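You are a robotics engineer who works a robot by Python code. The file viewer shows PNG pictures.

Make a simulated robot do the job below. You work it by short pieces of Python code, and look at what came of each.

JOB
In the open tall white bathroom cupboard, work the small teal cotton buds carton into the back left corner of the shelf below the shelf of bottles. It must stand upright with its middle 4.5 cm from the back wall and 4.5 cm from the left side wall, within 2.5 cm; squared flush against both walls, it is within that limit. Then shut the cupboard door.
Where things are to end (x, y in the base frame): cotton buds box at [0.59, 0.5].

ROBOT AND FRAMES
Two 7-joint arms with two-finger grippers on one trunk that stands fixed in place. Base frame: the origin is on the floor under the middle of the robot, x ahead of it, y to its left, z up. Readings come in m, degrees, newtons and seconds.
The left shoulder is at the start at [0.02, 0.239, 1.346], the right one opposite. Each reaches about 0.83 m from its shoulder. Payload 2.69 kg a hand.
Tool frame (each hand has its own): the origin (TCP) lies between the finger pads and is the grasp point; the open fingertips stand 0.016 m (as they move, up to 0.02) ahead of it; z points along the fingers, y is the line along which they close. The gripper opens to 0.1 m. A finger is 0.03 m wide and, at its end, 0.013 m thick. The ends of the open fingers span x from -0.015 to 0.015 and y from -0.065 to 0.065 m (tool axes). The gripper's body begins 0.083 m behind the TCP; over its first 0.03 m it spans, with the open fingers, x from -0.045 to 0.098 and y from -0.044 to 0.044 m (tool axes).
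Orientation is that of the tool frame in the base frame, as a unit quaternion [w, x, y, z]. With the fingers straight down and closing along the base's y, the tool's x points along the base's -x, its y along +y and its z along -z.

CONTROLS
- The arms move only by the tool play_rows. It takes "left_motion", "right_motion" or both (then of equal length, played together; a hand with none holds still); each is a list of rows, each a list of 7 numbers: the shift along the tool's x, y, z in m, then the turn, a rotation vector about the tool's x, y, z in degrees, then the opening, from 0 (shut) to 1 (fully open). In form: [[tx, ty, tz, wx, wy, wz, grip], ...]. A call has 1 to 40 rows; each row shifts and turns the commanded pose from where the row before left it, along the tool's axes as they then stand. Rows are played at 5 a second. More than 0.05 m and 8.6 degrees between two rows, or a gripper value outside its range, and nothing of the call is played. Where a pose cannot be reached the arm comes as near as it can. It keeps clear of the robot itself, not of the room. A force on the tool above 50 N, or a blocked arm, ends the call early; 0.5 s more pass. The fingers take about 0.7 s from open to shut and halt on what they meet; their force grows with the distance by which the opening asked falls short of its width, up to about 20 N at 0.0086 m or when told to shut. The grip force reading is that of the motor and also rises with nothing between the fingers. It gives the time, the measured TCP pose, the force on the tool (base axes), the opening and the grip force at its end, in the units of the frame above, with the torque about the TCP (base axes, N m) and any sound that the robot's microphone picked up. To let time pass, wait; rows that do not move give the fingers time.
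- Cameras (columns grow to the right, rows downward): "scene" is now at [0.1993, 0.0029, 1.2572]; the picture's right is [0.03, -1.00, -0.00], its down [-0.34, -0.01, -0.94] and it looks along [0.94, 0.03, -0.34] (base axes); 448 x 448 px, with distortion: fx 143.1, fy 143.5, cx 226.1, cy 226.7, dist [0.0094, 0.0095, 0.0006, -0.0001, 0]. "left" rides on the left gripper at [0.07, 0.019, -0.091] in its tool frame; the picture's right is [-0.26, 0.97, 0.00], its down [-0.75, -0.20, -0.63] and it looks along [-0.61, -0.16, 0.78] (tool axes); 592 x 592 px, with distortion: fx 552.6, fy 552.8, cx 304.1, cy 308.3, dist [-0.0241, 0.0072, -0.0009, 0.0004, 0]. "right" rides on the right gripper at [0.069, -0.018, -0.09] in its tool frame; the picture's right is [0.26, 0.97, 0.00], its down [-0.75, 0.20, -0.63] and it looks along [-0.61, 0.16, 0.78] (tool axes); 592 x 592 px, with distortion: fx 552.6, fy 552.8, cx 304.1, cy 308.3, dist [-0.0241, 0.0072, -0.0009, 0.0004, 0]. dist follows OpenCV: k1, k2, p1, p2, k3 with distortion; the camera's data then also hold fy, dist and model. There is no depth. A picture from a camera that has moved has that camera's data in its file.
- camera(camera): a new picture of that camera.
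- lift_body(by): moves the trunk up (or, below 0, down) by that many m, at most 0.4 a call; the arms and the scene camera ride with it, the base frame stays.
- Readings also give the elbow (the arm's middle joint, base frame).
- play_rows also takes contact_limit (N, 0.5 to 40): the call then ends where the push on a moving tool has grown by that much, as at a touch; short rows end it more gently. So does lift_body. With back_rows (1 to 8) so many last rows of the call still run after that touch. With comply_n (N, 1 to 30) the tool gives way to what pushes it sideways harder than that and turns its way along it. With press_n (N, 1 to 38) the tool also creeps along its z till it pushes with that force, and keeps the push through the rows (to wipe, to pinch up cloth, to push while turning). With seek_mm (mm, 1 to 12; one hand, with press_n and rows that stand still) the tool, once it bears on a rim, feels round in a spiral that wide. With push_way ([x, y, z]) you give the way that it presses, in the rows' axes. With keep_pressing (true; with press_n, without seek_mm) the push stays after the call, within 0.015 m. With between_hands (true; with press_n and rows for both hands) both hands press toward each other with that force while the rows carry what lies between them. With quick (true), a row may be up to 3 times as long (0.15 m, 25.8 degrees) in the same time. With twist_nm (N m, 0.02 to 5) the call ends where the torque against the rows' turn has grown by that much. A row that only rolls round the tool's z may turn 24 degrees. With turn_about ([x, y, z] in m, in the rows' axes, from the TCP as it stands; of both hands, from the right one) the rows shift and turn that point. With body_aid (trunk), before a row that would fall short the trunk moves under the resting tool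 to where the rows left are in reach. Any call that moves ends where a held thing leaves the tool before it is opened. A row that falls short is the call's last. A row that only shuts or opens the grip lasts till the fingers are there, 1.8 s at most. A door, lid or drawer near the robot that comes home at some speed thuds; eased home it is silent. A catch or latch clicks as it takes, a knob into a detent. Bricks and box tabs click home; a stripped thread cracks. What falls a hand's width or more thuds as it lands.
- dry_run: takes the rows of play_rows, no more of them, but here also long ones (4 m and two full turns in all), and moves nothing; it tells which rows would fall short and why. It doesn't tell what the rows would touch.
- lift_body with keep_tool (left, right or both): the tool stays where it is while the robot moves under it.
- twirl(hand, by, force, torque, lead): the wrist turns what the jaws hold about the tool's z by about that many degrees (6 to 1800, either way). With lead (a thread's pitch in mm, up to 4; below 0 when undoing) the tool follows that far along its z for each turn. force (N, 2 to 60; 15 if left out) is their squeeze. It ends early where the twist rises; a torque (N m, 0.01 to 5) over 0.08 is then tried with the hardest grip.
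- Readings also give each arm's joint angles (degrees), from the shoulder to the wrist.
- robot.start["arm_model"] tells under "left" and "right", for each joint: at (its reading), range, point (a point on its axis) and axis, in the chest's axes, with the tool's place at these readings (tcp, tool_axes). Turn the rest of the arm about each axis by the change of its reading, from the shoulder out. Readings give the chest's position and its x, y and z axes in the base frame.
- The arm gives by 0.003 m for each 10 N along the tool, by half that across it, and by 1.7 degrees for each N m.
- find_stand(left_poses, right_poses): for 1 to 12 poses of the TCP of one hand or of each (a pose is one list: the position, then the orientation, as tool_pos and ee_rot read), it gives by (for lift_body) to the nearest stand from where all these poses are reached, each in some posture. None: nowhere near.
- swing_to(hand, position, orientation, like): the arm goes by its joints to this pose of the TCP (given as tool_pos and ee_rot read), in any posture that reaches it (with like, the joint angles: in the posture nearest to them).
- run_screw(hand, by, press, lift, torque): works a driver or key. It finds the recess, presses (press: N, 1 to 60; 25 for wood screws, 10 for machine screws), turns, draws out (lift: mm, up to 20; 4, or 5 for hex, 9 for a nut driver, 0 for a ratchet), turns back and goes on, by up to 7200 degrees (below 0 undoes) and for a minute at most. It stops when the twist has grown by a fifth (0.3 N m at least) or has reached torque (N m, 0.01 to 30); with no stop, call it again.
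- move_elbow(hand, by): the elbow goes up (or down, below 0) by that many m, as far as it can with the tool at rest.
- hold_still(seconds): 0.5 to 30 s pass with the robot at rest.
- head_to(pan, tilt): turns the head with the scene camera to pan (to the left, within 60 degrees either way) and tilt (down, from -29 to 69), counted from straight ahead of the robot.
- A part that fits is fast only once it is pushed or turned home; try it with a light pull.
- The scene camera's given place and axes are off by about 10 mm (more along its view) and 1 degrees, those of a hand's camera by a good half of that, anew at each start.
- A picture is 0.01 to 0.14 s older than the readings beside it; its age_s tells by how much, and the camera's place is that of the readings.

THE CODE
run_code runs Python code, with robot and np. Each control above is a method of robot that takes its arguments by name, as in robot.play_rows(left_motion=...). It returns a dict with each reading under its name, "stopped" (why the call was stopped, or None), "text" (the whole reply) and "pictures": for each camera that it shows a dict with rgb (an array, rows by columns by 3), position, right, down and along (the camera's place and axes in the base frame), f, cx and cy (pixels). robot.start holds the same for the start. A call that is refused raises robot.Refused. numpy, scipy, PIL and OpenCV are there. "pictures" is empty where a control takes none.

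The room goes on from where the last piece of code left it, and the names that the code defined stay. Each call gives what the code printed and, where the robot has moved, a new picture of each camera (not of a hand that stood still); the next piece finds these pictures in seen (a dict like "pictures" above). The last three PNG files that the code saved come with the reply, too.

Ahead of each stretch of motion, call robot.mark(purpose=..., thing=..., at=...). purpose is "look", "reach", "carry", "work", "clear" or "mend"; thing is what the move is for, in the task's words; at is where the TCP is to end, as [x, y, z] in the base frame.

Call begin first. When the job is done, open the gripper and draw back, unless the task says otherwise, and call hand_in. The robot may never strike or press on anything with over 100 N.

Request:
begin()

```text
The code runs in /workdir/runs/start0.
time_s: 0.0
left_tool_pos: [0.338, 0.2719, 1.4829]
left_ee_rot: [-0.013, 0.001, 1.0, 0.002]
left_wrist_force: [-0.5, 0.2, -0.6]
left_wrist_torque: [0.01, 0.01, 0.0]
left_opening: 0.1001
left_grasp_force: 0.1
left_joint angles: [171.9, 40.0, 42.3, 96.9, -35.3, -103.9, 37.2]
left_elbow: [0.0772, 0.4321, 1.603]
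right_tool_pos: [0.419, -0.0991, 1.5083]
right_ee_rot: [0.0, 0.001, 1.0, -0.001]
right_wrist_force: [-1.8, 0.1, 0.2]
right_wrist_torque: [-0.02, 0.01, -0.04]
right_opening: 0.0998
right_grasp_force: 0.1
right_joint angles: [158.7, 8.6, 45.2, 69.0, -21.9, -99.8, 37.6]
right_elbow: [0.1592, -0.2655, 1.6406]
trunk travel left (down, up): [-0.573, 0.117]
chest position: [0.0227, 0.0002, 1.3453]
chest axes: [[0.9999, -0.0003, -0.0172], [0.0003, 1.0, 0.0], [0.0172, 0.0, 0.9999]]
head pan, tilt: [1.5, 19.1]
at 0 s; pictures: scene, right, left
```

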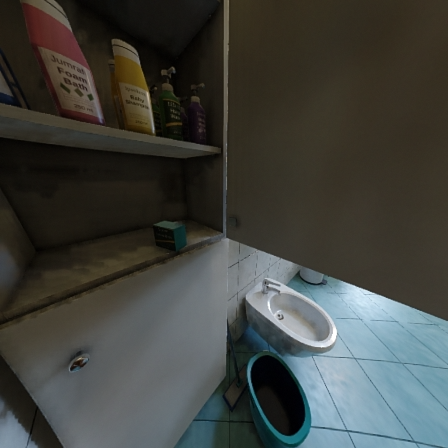

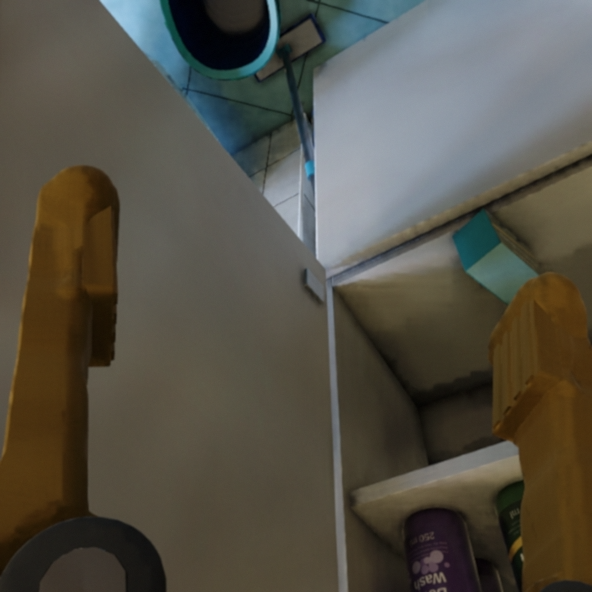

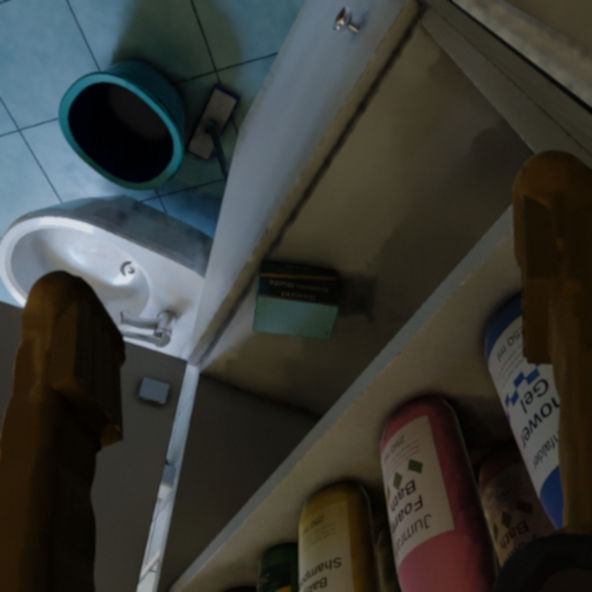

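```python
import cv2, json
from PIL import Image
s=robot.start
print(s.keys())
for k,p in s['pictures'].items():
    print(k,{a:(b if a!='rgb' else b.shape) for a,b in p.items()})
print(s['arm_model'])
def save(p,name,scale=2,gamma=0.6,crop=None):
    im=p['rgb'] if isinstance(p,dict) else p
    im=np.asarray(im)
    if crop is not None:
        im=im[crop[1]:crop[3],crop[0]:crop[2]]
    im=(255*(im/255.)**gamma).astype(np.uint8)
    im=cv2.resize(im,None,fx=scale,fy=scale,interpolation=cv2.INTER_CUBIC)
    Image.fromarray(im).save(name)
P0=s['pictures']
save(P0['scene'],'s0.png',3); save(P0['left'],'l0.png',2); save(P0['right'],'r0.png',2)
```

```text
dict_keys(['stopped', 'text', 'time_s', 'left_tool_pos', 'left_ee_rot', 'left_wrist_force', 'left_wrist_torque', 'left_opening', 'left_grasp_force', 'left_joint angles', 'left_elbow', 'right_tool_pos', 'right_ee_rot', 'right_wrist_force', 'right_wrist_torque', 'right_opening', 'right_grasp_force', 'right_joint angles', 'right_elbow', 'trunk travel left (down, up)', 'chest position', 'chest axes', 'head pan, tilt', 'pictures', 'arm_model'])
scene {'position': array([0.1993, 0.0029, 1.2572]), 'right': array([ 2.670e-02, -9.996e-01, -4.000e-04]), 'down': array([-0.3427, -0.0088, -0.9394]), 'along': array([ 0.9391,  0.0253, -0.3428]), 'f': 143.1, 'cx': 226.1, 'cy': 226.7, 'fy': 143.5, 'dist': array([ 0.0094,  0.0095,  0.0006, -0.0001,  0.    ]), 'model': 'radial', 'age_s': 0.1, 'rgb': (448, 448, 3)}
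right {'position': array([ 0.3516, -0.1181,  1.5995]), 'right': array([-0.257 ,  0.9665, -0.0017]), 'down': array([0.751 , 0.2008, 0.629 ]), 'along': array([ 0.6082,  0.1603, -0.7775]), 'f': 552.6, 'cx': 304.1, 'cy': 308.3, 'fy': 552.8, 'dist': array([-0.0241,  0.0072, -0.0009,  0.0004,  0.    ]), 'model': 'radial', 'age_s': 0.12, 'rgb': (592, 592, 3)}
left {'position': array([0.2723, 0.2914, 1.5744]), 'right': array([ 0.2579,  0.9662, -0.0055]), 'down': array([ 0.7671, -0.2012,  0.6092]), 'along': array([ 0.5875, -0.1612, -0.793 ]), 'f': 552.6, 'cx': 304.1, 'cy': 308.3, 'fy': 552.8, 'dist': array([-0.0241,  0.0072, -0.0009,  0.0004,  0.    ]), 'model': 'radial', 'age_s': 0.118, 'rgb': (592, 592, 3)}
{'left': {'at': [171.92, 39.98, 42.3, 96.88, -35.33, -103.88, 37.25], 'range': [[-66.0, 170.0], [-23.0, 147.0], [-147.0, 147.0], [2.0, 144.0], [-164.0, 164.0], [-115.0, 115.0], [-172.0, 172.0]], 'point': [[-0.0032, 0.1697, 0.0004], [-0.0032, 0.2388, 0.0004], [0.006, 0.3009, 0.074], [0.0506, 0.4306, 0.2556], [0.1295, 0.3916, 0.3024], [0.2854, 0.2724, 0.3518], [0.2859, 0.2726, 0.2968]], 'axis': [[0.0, -1.0, 0.0], [-0.9924, 0.0, 0.1234], [-0.0946, -0.6425, -0.7605], [0.6092, 0.5668, -0.5546], [-0.7703, 0.589, -0.2443], [-0.6058, -0.7956, -0.0076], [-0.0082, -0.0033, 1.0]], 'slides': [False, False, False, False, False, False, False], 'tcp': [0.2871, 0.2731, 0.1468], 'tool_axes': [[-1.0, 0.0008, -0.0082], [0.0007, 1.0, 0.0033], [0.0082, 0.0033, -1.0]]}, 'right': {'at': [158.69, 8.6, 45.15, 69.04, -21.92, -99.76, 37.62], 'range': [[-66.0, 170.0], [-23.0, 147.0], [-147.0, 147.0], [2.0, 144.0], [-164.0, 164.0], [-115.0, 115.0], [-172.0, 172.0]], 'point': [[-0.0032, -0.1698, 0.0004], [-0.0032, -0.2389, 0.0004], [0.03, -0.2533, 0.0901], [0.1282, -0.2663, 0.295], [0.2041, -0.2206, 0.3408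], [0.3609, -0.099, 0.3805], [0.3628, -0.0991, 0.3255]], 'axis': [[0.0, -1.0, 0.0], [0.9378, 0.0, -0.3473], [0.3434, -0.1495, 0.9272], [-0.6282, 0.6973, 0.3451], [0.7748, 0.6011, 0.1958], [0.6093, -0.7926, 0.0226], [0.035, -0.0016, -0.9994]], 'slides': [False, False, False, False, False, False, False], 'tcp': [0.368, -0.0993, 0.1756], 'tool_axes': [[-0.9994, 0.0009, -0.035], [0.0009, 1.0, -0.0015], [0.035, -0.0016, -0.9994]]}}
at 0 s; pictures: s0.png, l0.png, r0.png
```

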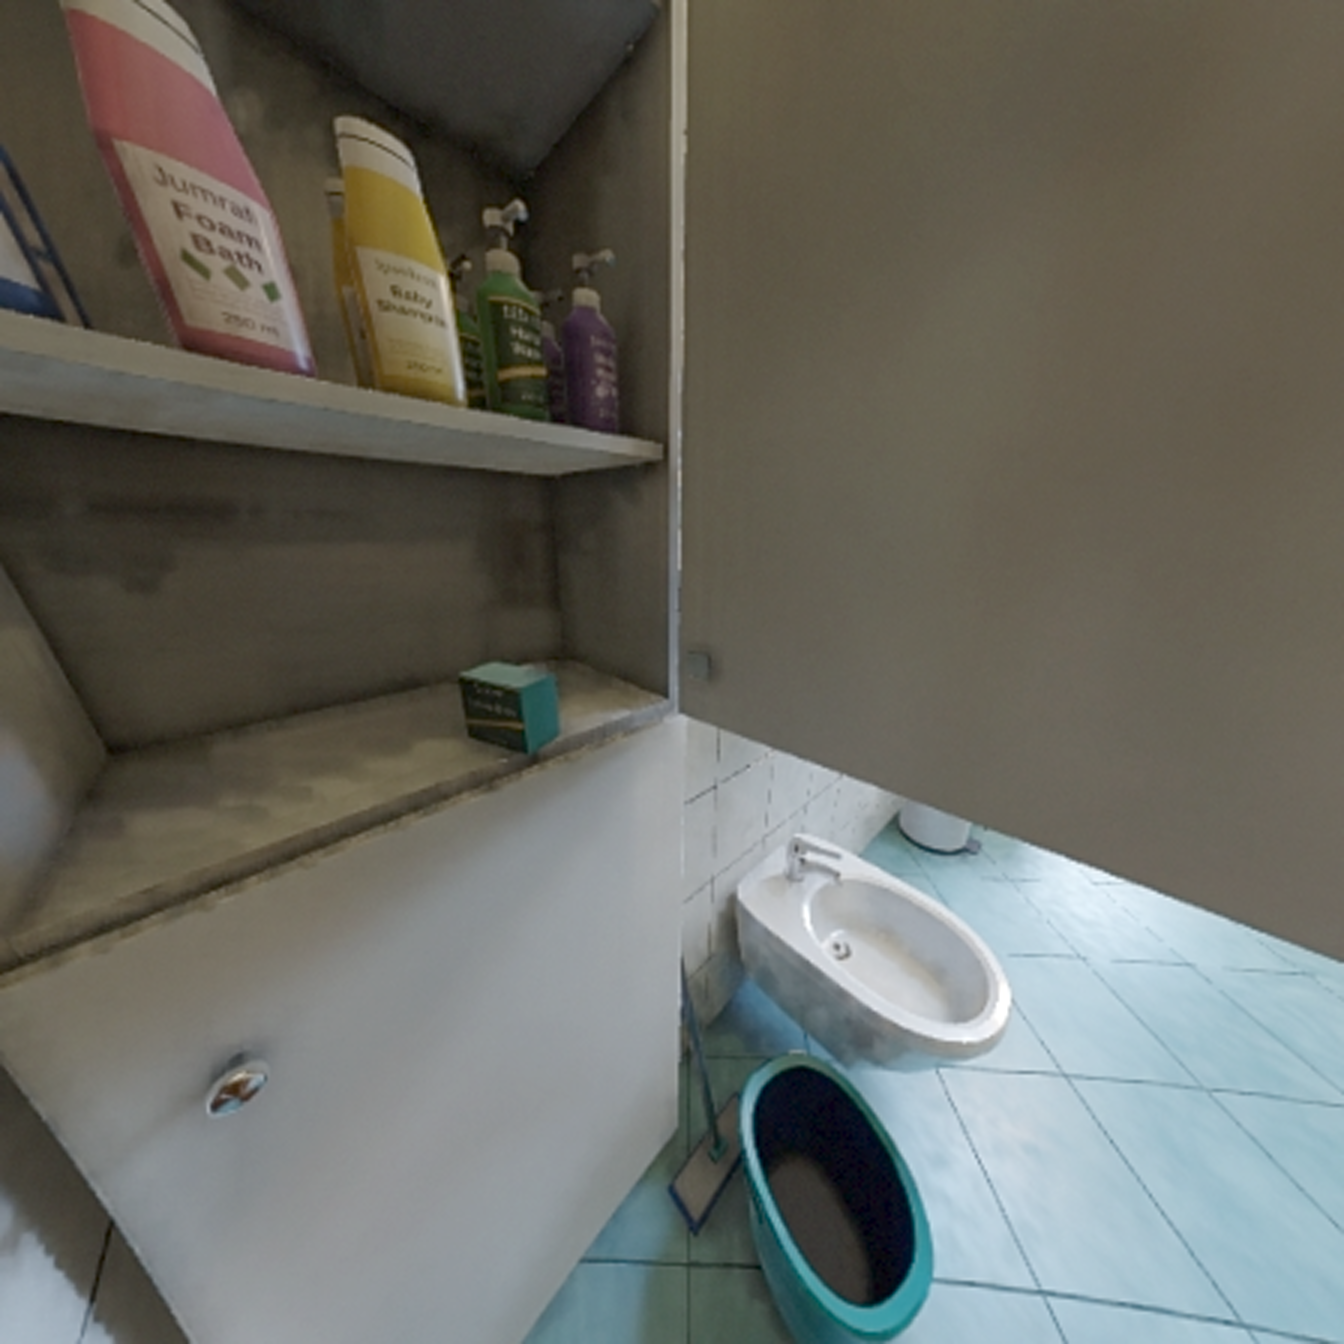

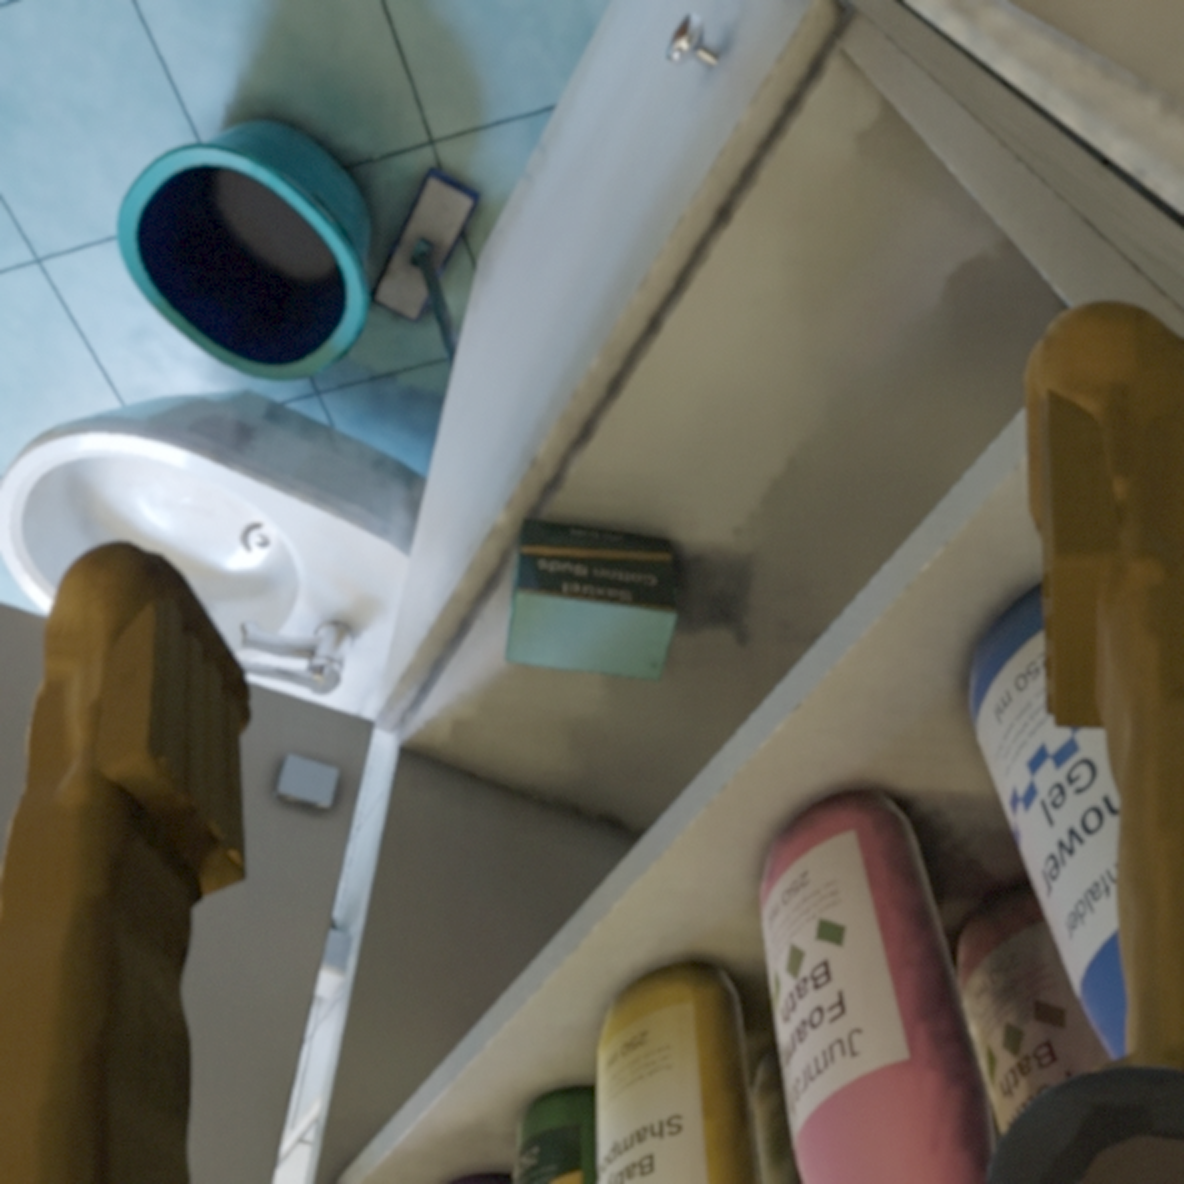

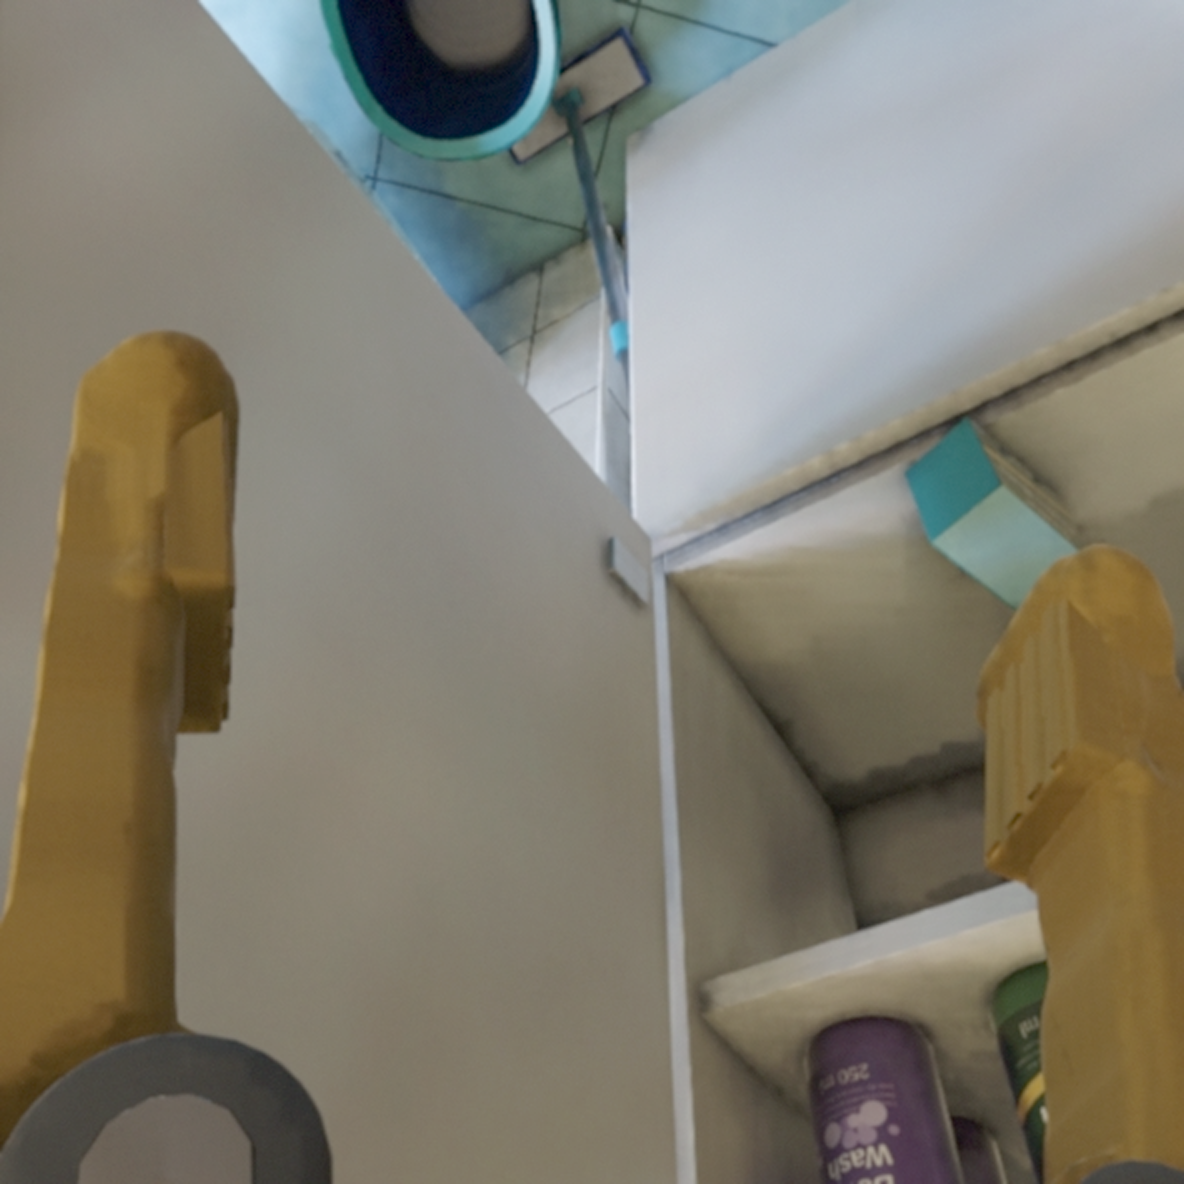

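```python
from scipy.spatial.transform import Rotation as Rot
def K(p): return np.array([[p['f'],0,p['cx']],[0,p.get('fy',p['f']),p['cy']],[0,0,1.]])
def ray(p,u,v,s=1,off=(0,0)):
    u=(u+.5)/s-.5+off[0]; v=(v+.5)/s-.5+off[1]
    x,y=cv2.undistortPointsIter(np.array([[[u,v]]],float),K(p),np.array(p['dist'],float),None,None,(3,100,1e-9))[0,0]
    d=x*np.array(p['right'])+y*np.array(p['down'])+np.array(p['along'])
    return np.array(p['position'],float),d/np.linalg.norm(d)
def proj(p,X):
    X=np.atleast_2d(X)-p['position']
    c=np.stack([X@p['right'],X@p['down'],X@p['along']],1)
    return cv2.projectPoints(c,np.zeros(3),np.zeros(3),K(p),np.array(p['dist'],float))[0][:,0]
def tri(*rs):
    A=np.zeros((3,3));b=np.zeros(3)
    for o,d in rs:
        M=np.eye(3)-np.outer(d,d);A+=M;b+=M@o
    X=np.linalg.solve(A,b)
    return X.round(4),[round(float(np.linalg.norm(np.cross(X-o,d))),4) for o,d in rs]
def onz(r,z):
    o,d=r; return (o+d*(z-o[2])/d[2]).round(4)
S,L,R=P0['scene'],P0['left'],P0['right']
print('FR',tri(ray(S,670,699,3),ray(L,402,742,2),ray(R,667,572,2)))
print('BR',tri(ray(S,563,657,3),ray(R,836,810,2)))
print('box top near',tri(ray(S,527,688,3),ray(L,516,591,2),ray(R,1002,484,2)))
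print('box top right',tri(ray(S,556,673,3),ray(L,506,660,2),ray(R,932,541,2)))
print('box top left',tri(ray(S,459,675,3),ray(L,677,611,2)))
print('box top far',tri(ray(S,495,661,3),ray(L,660,678,2)))
print('box bot near',tri(ray(S,530,754,3),ray(L,525,520,2),ray(R,968,417,2)))
print('box bot right',tri(ray(S,558,735,3),ray(R,906,472,2)))
print('box bot left',tri(ray(S,468,735,3),ray(L,676,541,2)))
print('knob',tri(ray(S,238,1090,3),ray(L,685,40,2)))
print('upper shelf FR top',tri(ray(S,662,443,3),ray(R,706,1012,2)))
print('upper shelf FR bot',tri(ray(S,662,460,3),ray(R,703,985,2)))
print('door hinge bottom',tri(ray(S,682,713,3),ray(L,375,722,2),ray(R,650,540,2)))
save(S,'a.png',8,crop=(130,190,250,270)); save(L,'b.png',6,crop=(170,230,370,400)); save(R,'c.png',4,crop=(280,170,592,430))
```

```text
FR (array([0.7408, 0.0245, 1.0366]), [0.0063, 0.0054, 0.005])
BR (array([0.9391, 0.2266, 1.0294]), [0.007, 0.007])
box top near (array([0.591 , 0.1581, 1.1083]), [0.0055, 0.0045, 0.0051])
box top right (array([0.6328, 0.1395, 1.1096]), [0.0076, 0.005, 0.0055])
box top left (array([0.6138, 0.2371, 1.1141]), [0.0051, 0.0051])
box top far (array([0.6552, 0.218 , 1.116 ]), [0.0045, 0.0045])
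box bot near (array([0.5903, 0.1597, 1.0373]), [0.0091, 0.0057, 0.0059])
box bot right (array([0.6462, 0.1515, 1.0243]), [0.0056, 0.0056])
box bot left (array([0.6154, 0.2394, 1.0454]), [0.006, 0.006])
knob (array([0.3882, 0.301 , 0.8987]), [0.0078, 0.0078])
upper shelf FR top (array([0.7521, 0.0341, 1.3419]), [0.0035, 0.0035])
upper shelf FR bot (array([0.757 , 0.0351, 1.3255]), [0.0031, 0.0031])
door hinge bottom (array([0.7286, 0.0085, 1.0232]), [0.0067, 0.0062, 0.0052])
at 0 s; pictures: a.png, b.png, c.png
```

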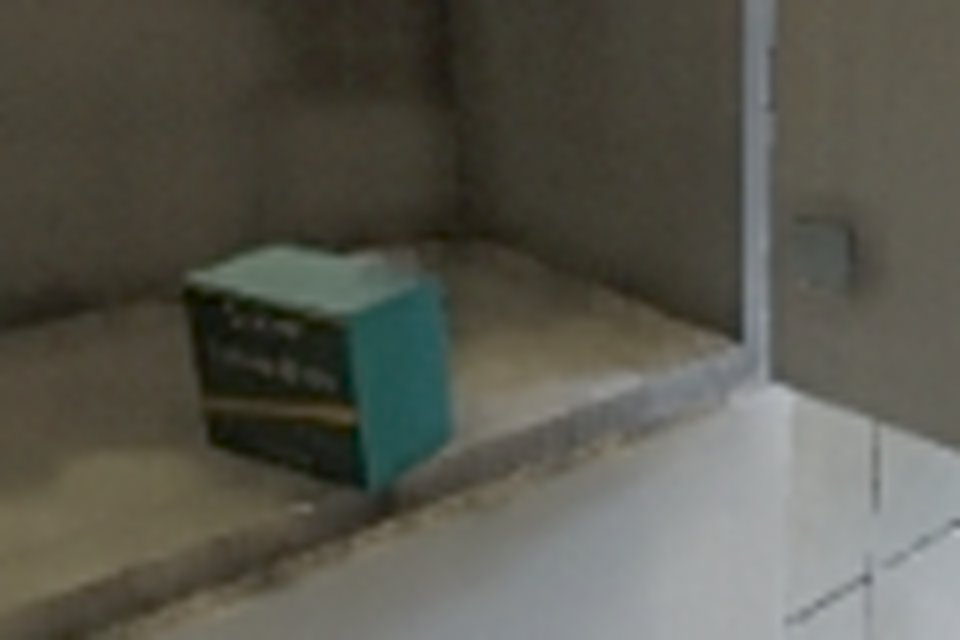

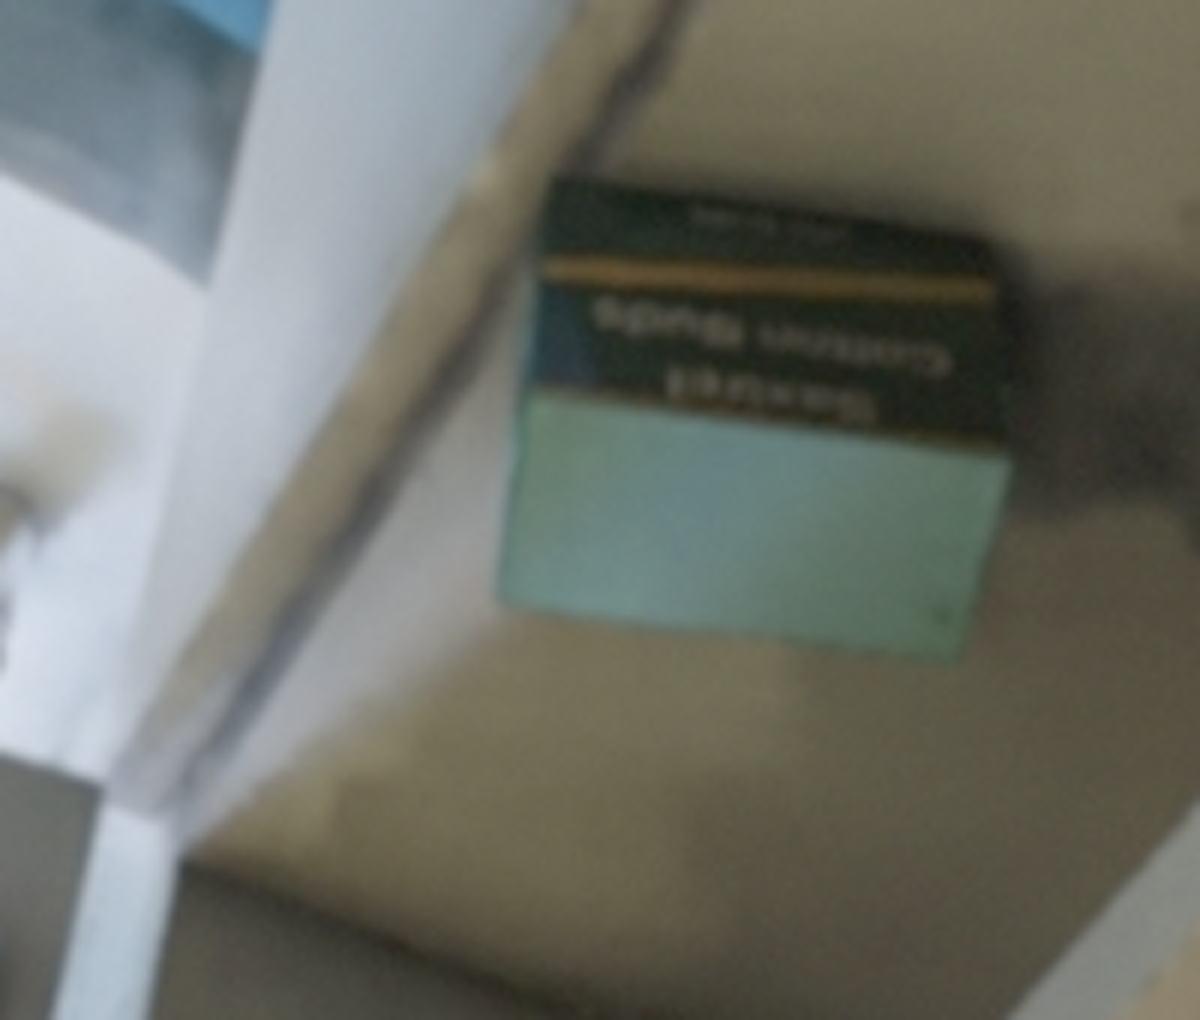

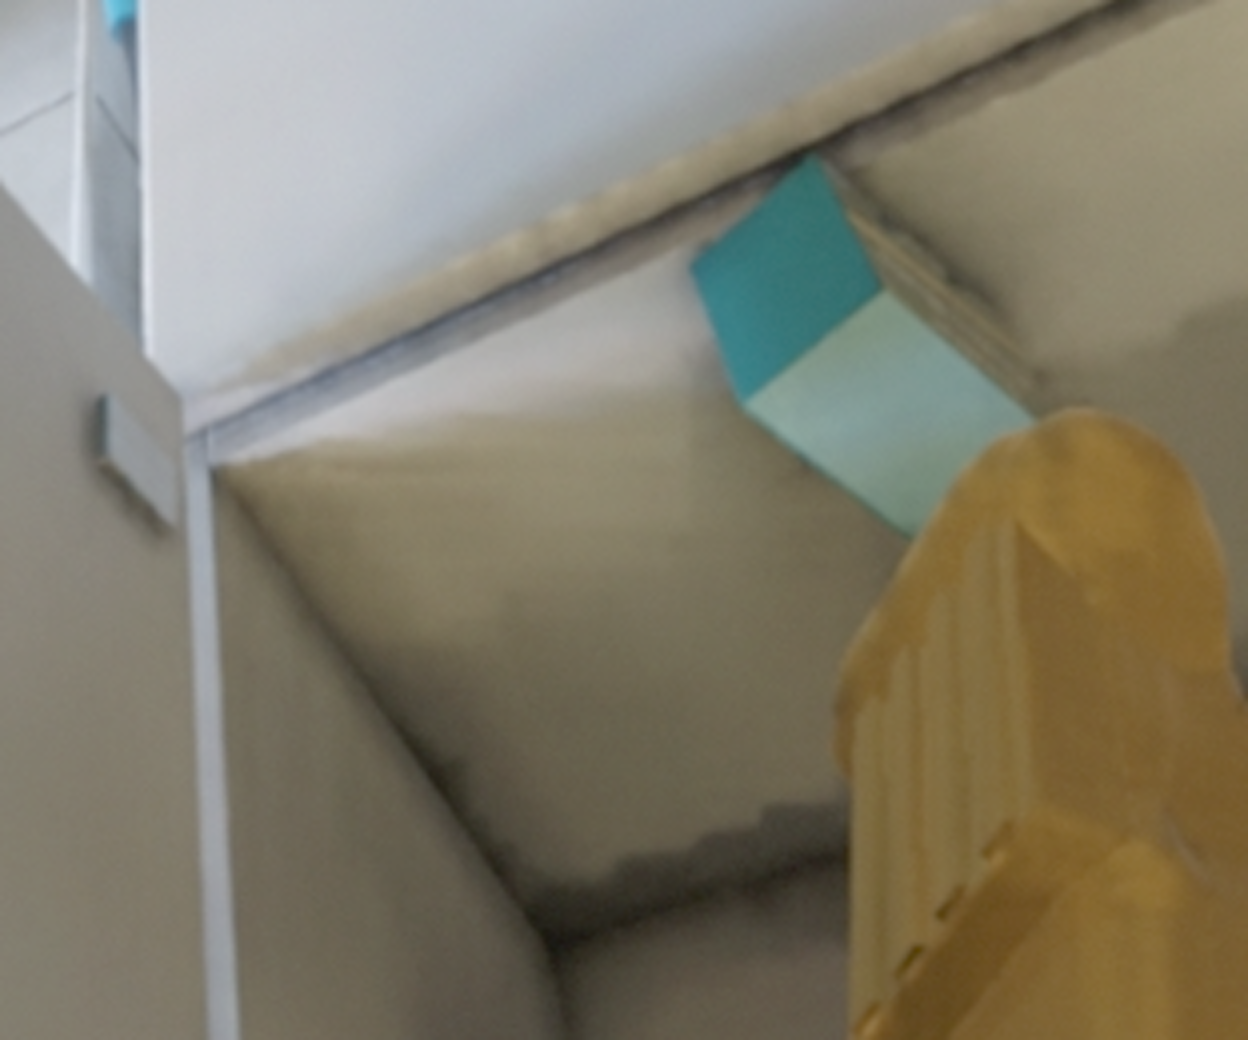

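```python
z=1.036
print('S BL',onz(ray(S,107,753,3),z),'S BR',onz(ray(S,563,657,3),z),'S FR',onz(ray(S,670,699,3),z),'S FL',onz(ray(S,8,935,3),z))
print('L FL',onz(ray(L,843,48,2),z),'L left wall',onz(ray(L,1065,303,2),z),'L FR',onz(ray(L,402,742,2),z),'L rightwall',onz(ray(L,640,835,2),z))
print('R FR',onz(ray(R,667,572,2),z),'R BR',onz(ray(R,836,810,2),z),'R front',onz(ray(R,1180,332,2),z))
print('tri FL',tri(ray(S,8,935,3),ray(L,843,48,2)))
z=1.023
print('door S',onz(ray(S,682,713,3),z),onz(ray(S,1000,833,3),z),onz(ray(S,1343,962,3),z))
print('door R',onz(ray(R,650,540,2),z),onz(ray(R,198,0,2),z))
print('door L',onz(ray(L,375,722,2),z),onz(ray(L,0,603,2),z))
z=1.34
print('upper shelf L',onz(ray(L,345,1183,2),z),onz(ray(L,1025,455,2),z))
```

```text
S BL [0.5817 0.5885 1.036 ] S BR [0.9245 0.2289 1.036 ] S FR [0.7347 0.0299 1.036 ] S FL [0.3839 0.3833 1.036 ]
L FL [0.3915 0.3636 1.036 ] L left wall [0.5366 0.4564 1.036 ] L FR [0.7385 0.0196 1.036 ] L rightwall [0.8693 0.1526 1.036 ]
R FR [0.7473 0.0244 1.036 ] R BR [0.9309 0.2148 1.036 ] R front [0.5191 0.2476 1.036 ]
tri FL (array([0.3825, 0.3645, 1.0465]), [0.007, 0.007])
door S [0.7183 0.0133 1.023 ] [ 0.4924 -0.2473  1.023 ] [ 0.3975 -0.3606  1.023 ]
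door R [0.735  0.0099 1.023 ] [ 0.4954 -0.2788  1.023 ]
door L [0.7275 0.0021 1.023 ] [ 0.5729 -0.1889  1.023 ]
upper shelf L [0.725  0.0469 1.34  ] [0.4239 0.3532 1.34  ]
at 0 s; pictures: none, as the robot has not moved
```

```python
robot.mark(purpose="look",thing="back left corner of the shelf",at=list(s['left_tool_pos']))
r=robot.head_to(pan=38,tilt=15)
print(r['text'])
S1=robot.camera(camera='scene')['pictures']['scene']
print({a:b for a,b in S1.items() if a!='rgb'})
save(S1,'s1.png',3)
```

```text
time_s: 1.4
left_tool_pos: [0.3376, 0.2727, 1.4793]
left_ee_rot: [-0.014, 0.001, 1.0, 0.001]
left_wrist_force: [0.4, 0.3, -0.5]
left_wrist_torque: [0.01, -0.01, 0.03]
left_opening: 0.1001
left_grasp_force: 0.0
left_joint angles: [171.9, 40.1, 42.2, 97.2, -35.4, -103.7, 37.3]
left_elbow: [0.0795, 0.4304, 1.5986]
right_tool_pos: [0.4188, -0.0991, 1.5079]
right_ee_rot: [0.0, 0.0, 1.0, -0.001]
right_wrist_force: [-0.9, 0.0, -0.3]
right_wrist_torque: [0.01, -0.01, -0.02]
right_opening: 0.0998
right_grasp_force: 0.1
right_joint angles: [158.7, 8.6, 45.1, 69.1, -21.9, -99.8, 37.6]
right_elbow: [0.1592, -0.2655, 1.6406]
trunk travel left (down, up): [-0.573, 0.117]
chest position: [0.0226, 0.0002, 1.3453]
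chest axes: [[0.9999, -0.0002, -0.0172], [0.0002, 1.0, -0.0001], [0.0172, 0.0, 0.9999]]
head pan, tilt: [38.0, 15.0]
{'position': array([0.1769, 0.0665, 1.2651]), 'right': array([ 0.6155, -0.788 , -0.0106]), 'down': array([-0.221 , -0.1597, -0.9621]), 'along': array([ 0.7565,  0.5945, -0.2724]), 'f': 143.1, 'cx': 226.1, 'cy': 226.7, 'fy': 143.5, 'dist': array([ 0.0094,  0.0095,  0.0006, -0.0001,  0.    ]), 'model': 'radial', 'age_s': 0.123}
at 1 s; pictures: scene, s1.png
```

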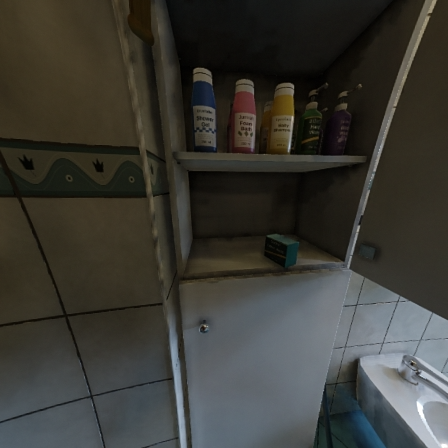

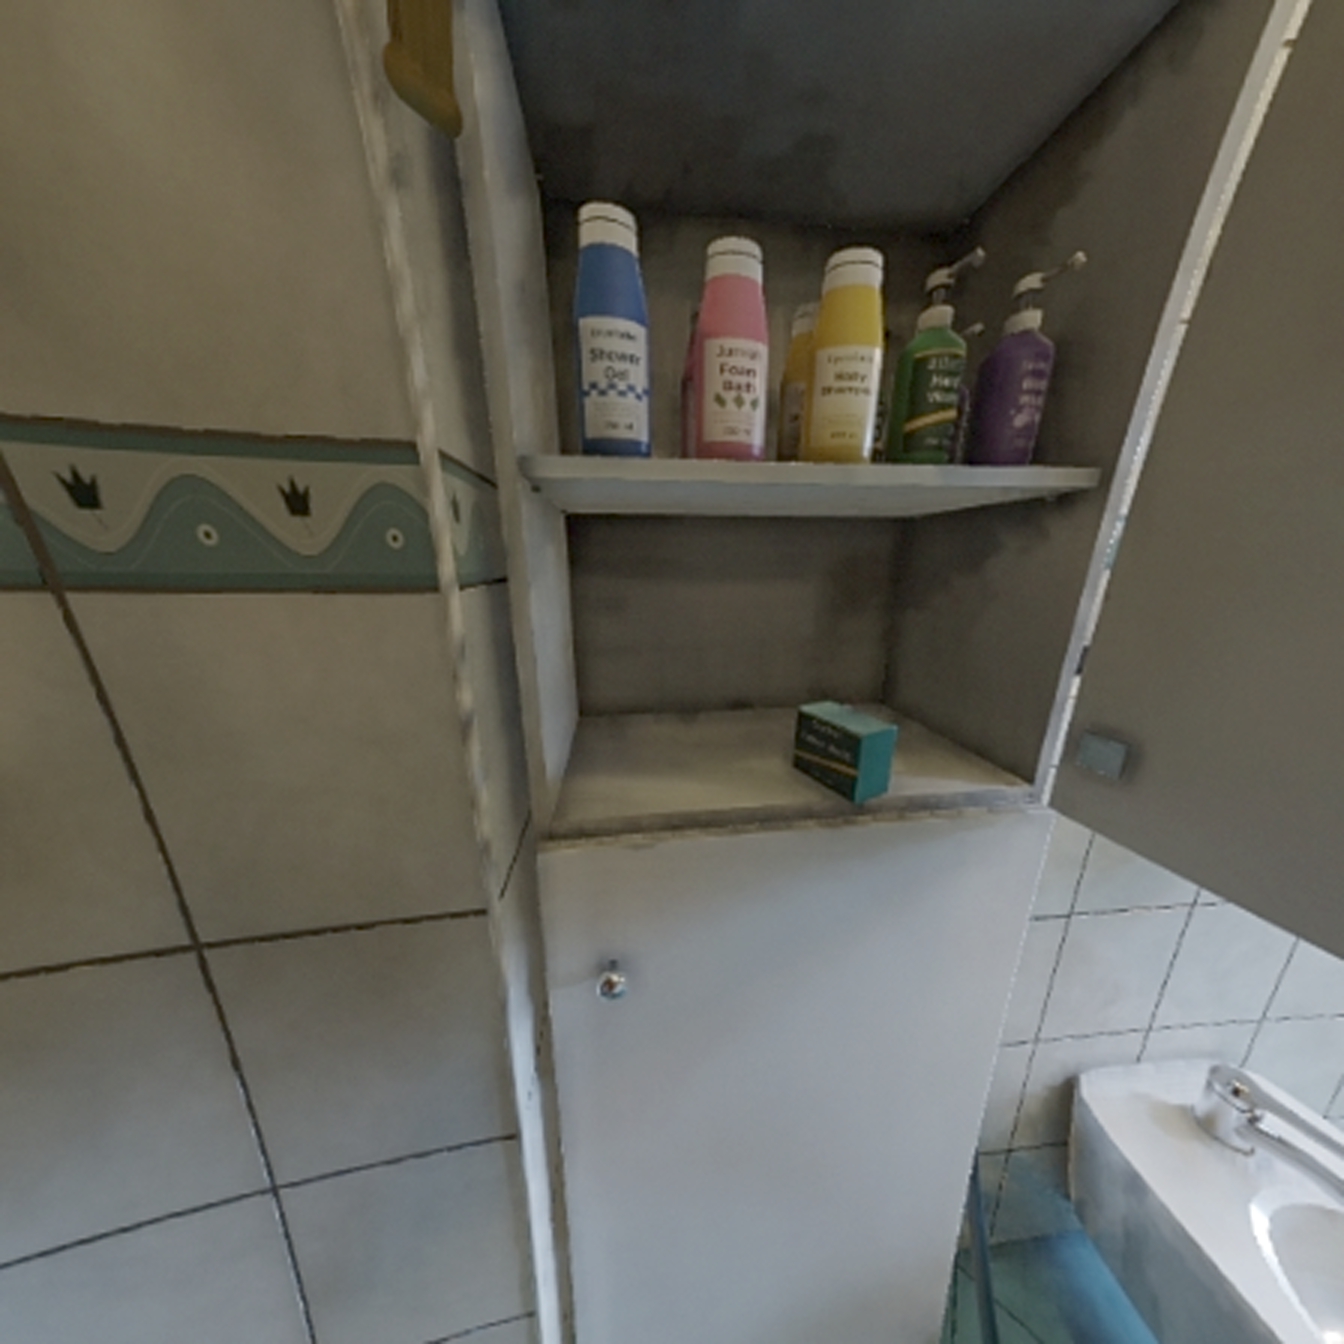

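```python
def avg(cam,n=6):
    ps=[robot.camera(camera=cam)['pictures'][cam] for i in range(n)]
    p=dict(ps[-1]); p['rgb']=np.mean([q['rgb'] for q in ps],0); return p
S1=avg('scene',4)
save(S1,'a.png',8,crop=(130,140,250,300),gamma=.55); save(S1,'b.png',8,crop=(250,140,390,300),gamma=.55); save(L,'c.png',5,crop=(320,0,592,200))
```

```text
at 1 s; pictures: a.png, b.png, c.png
```

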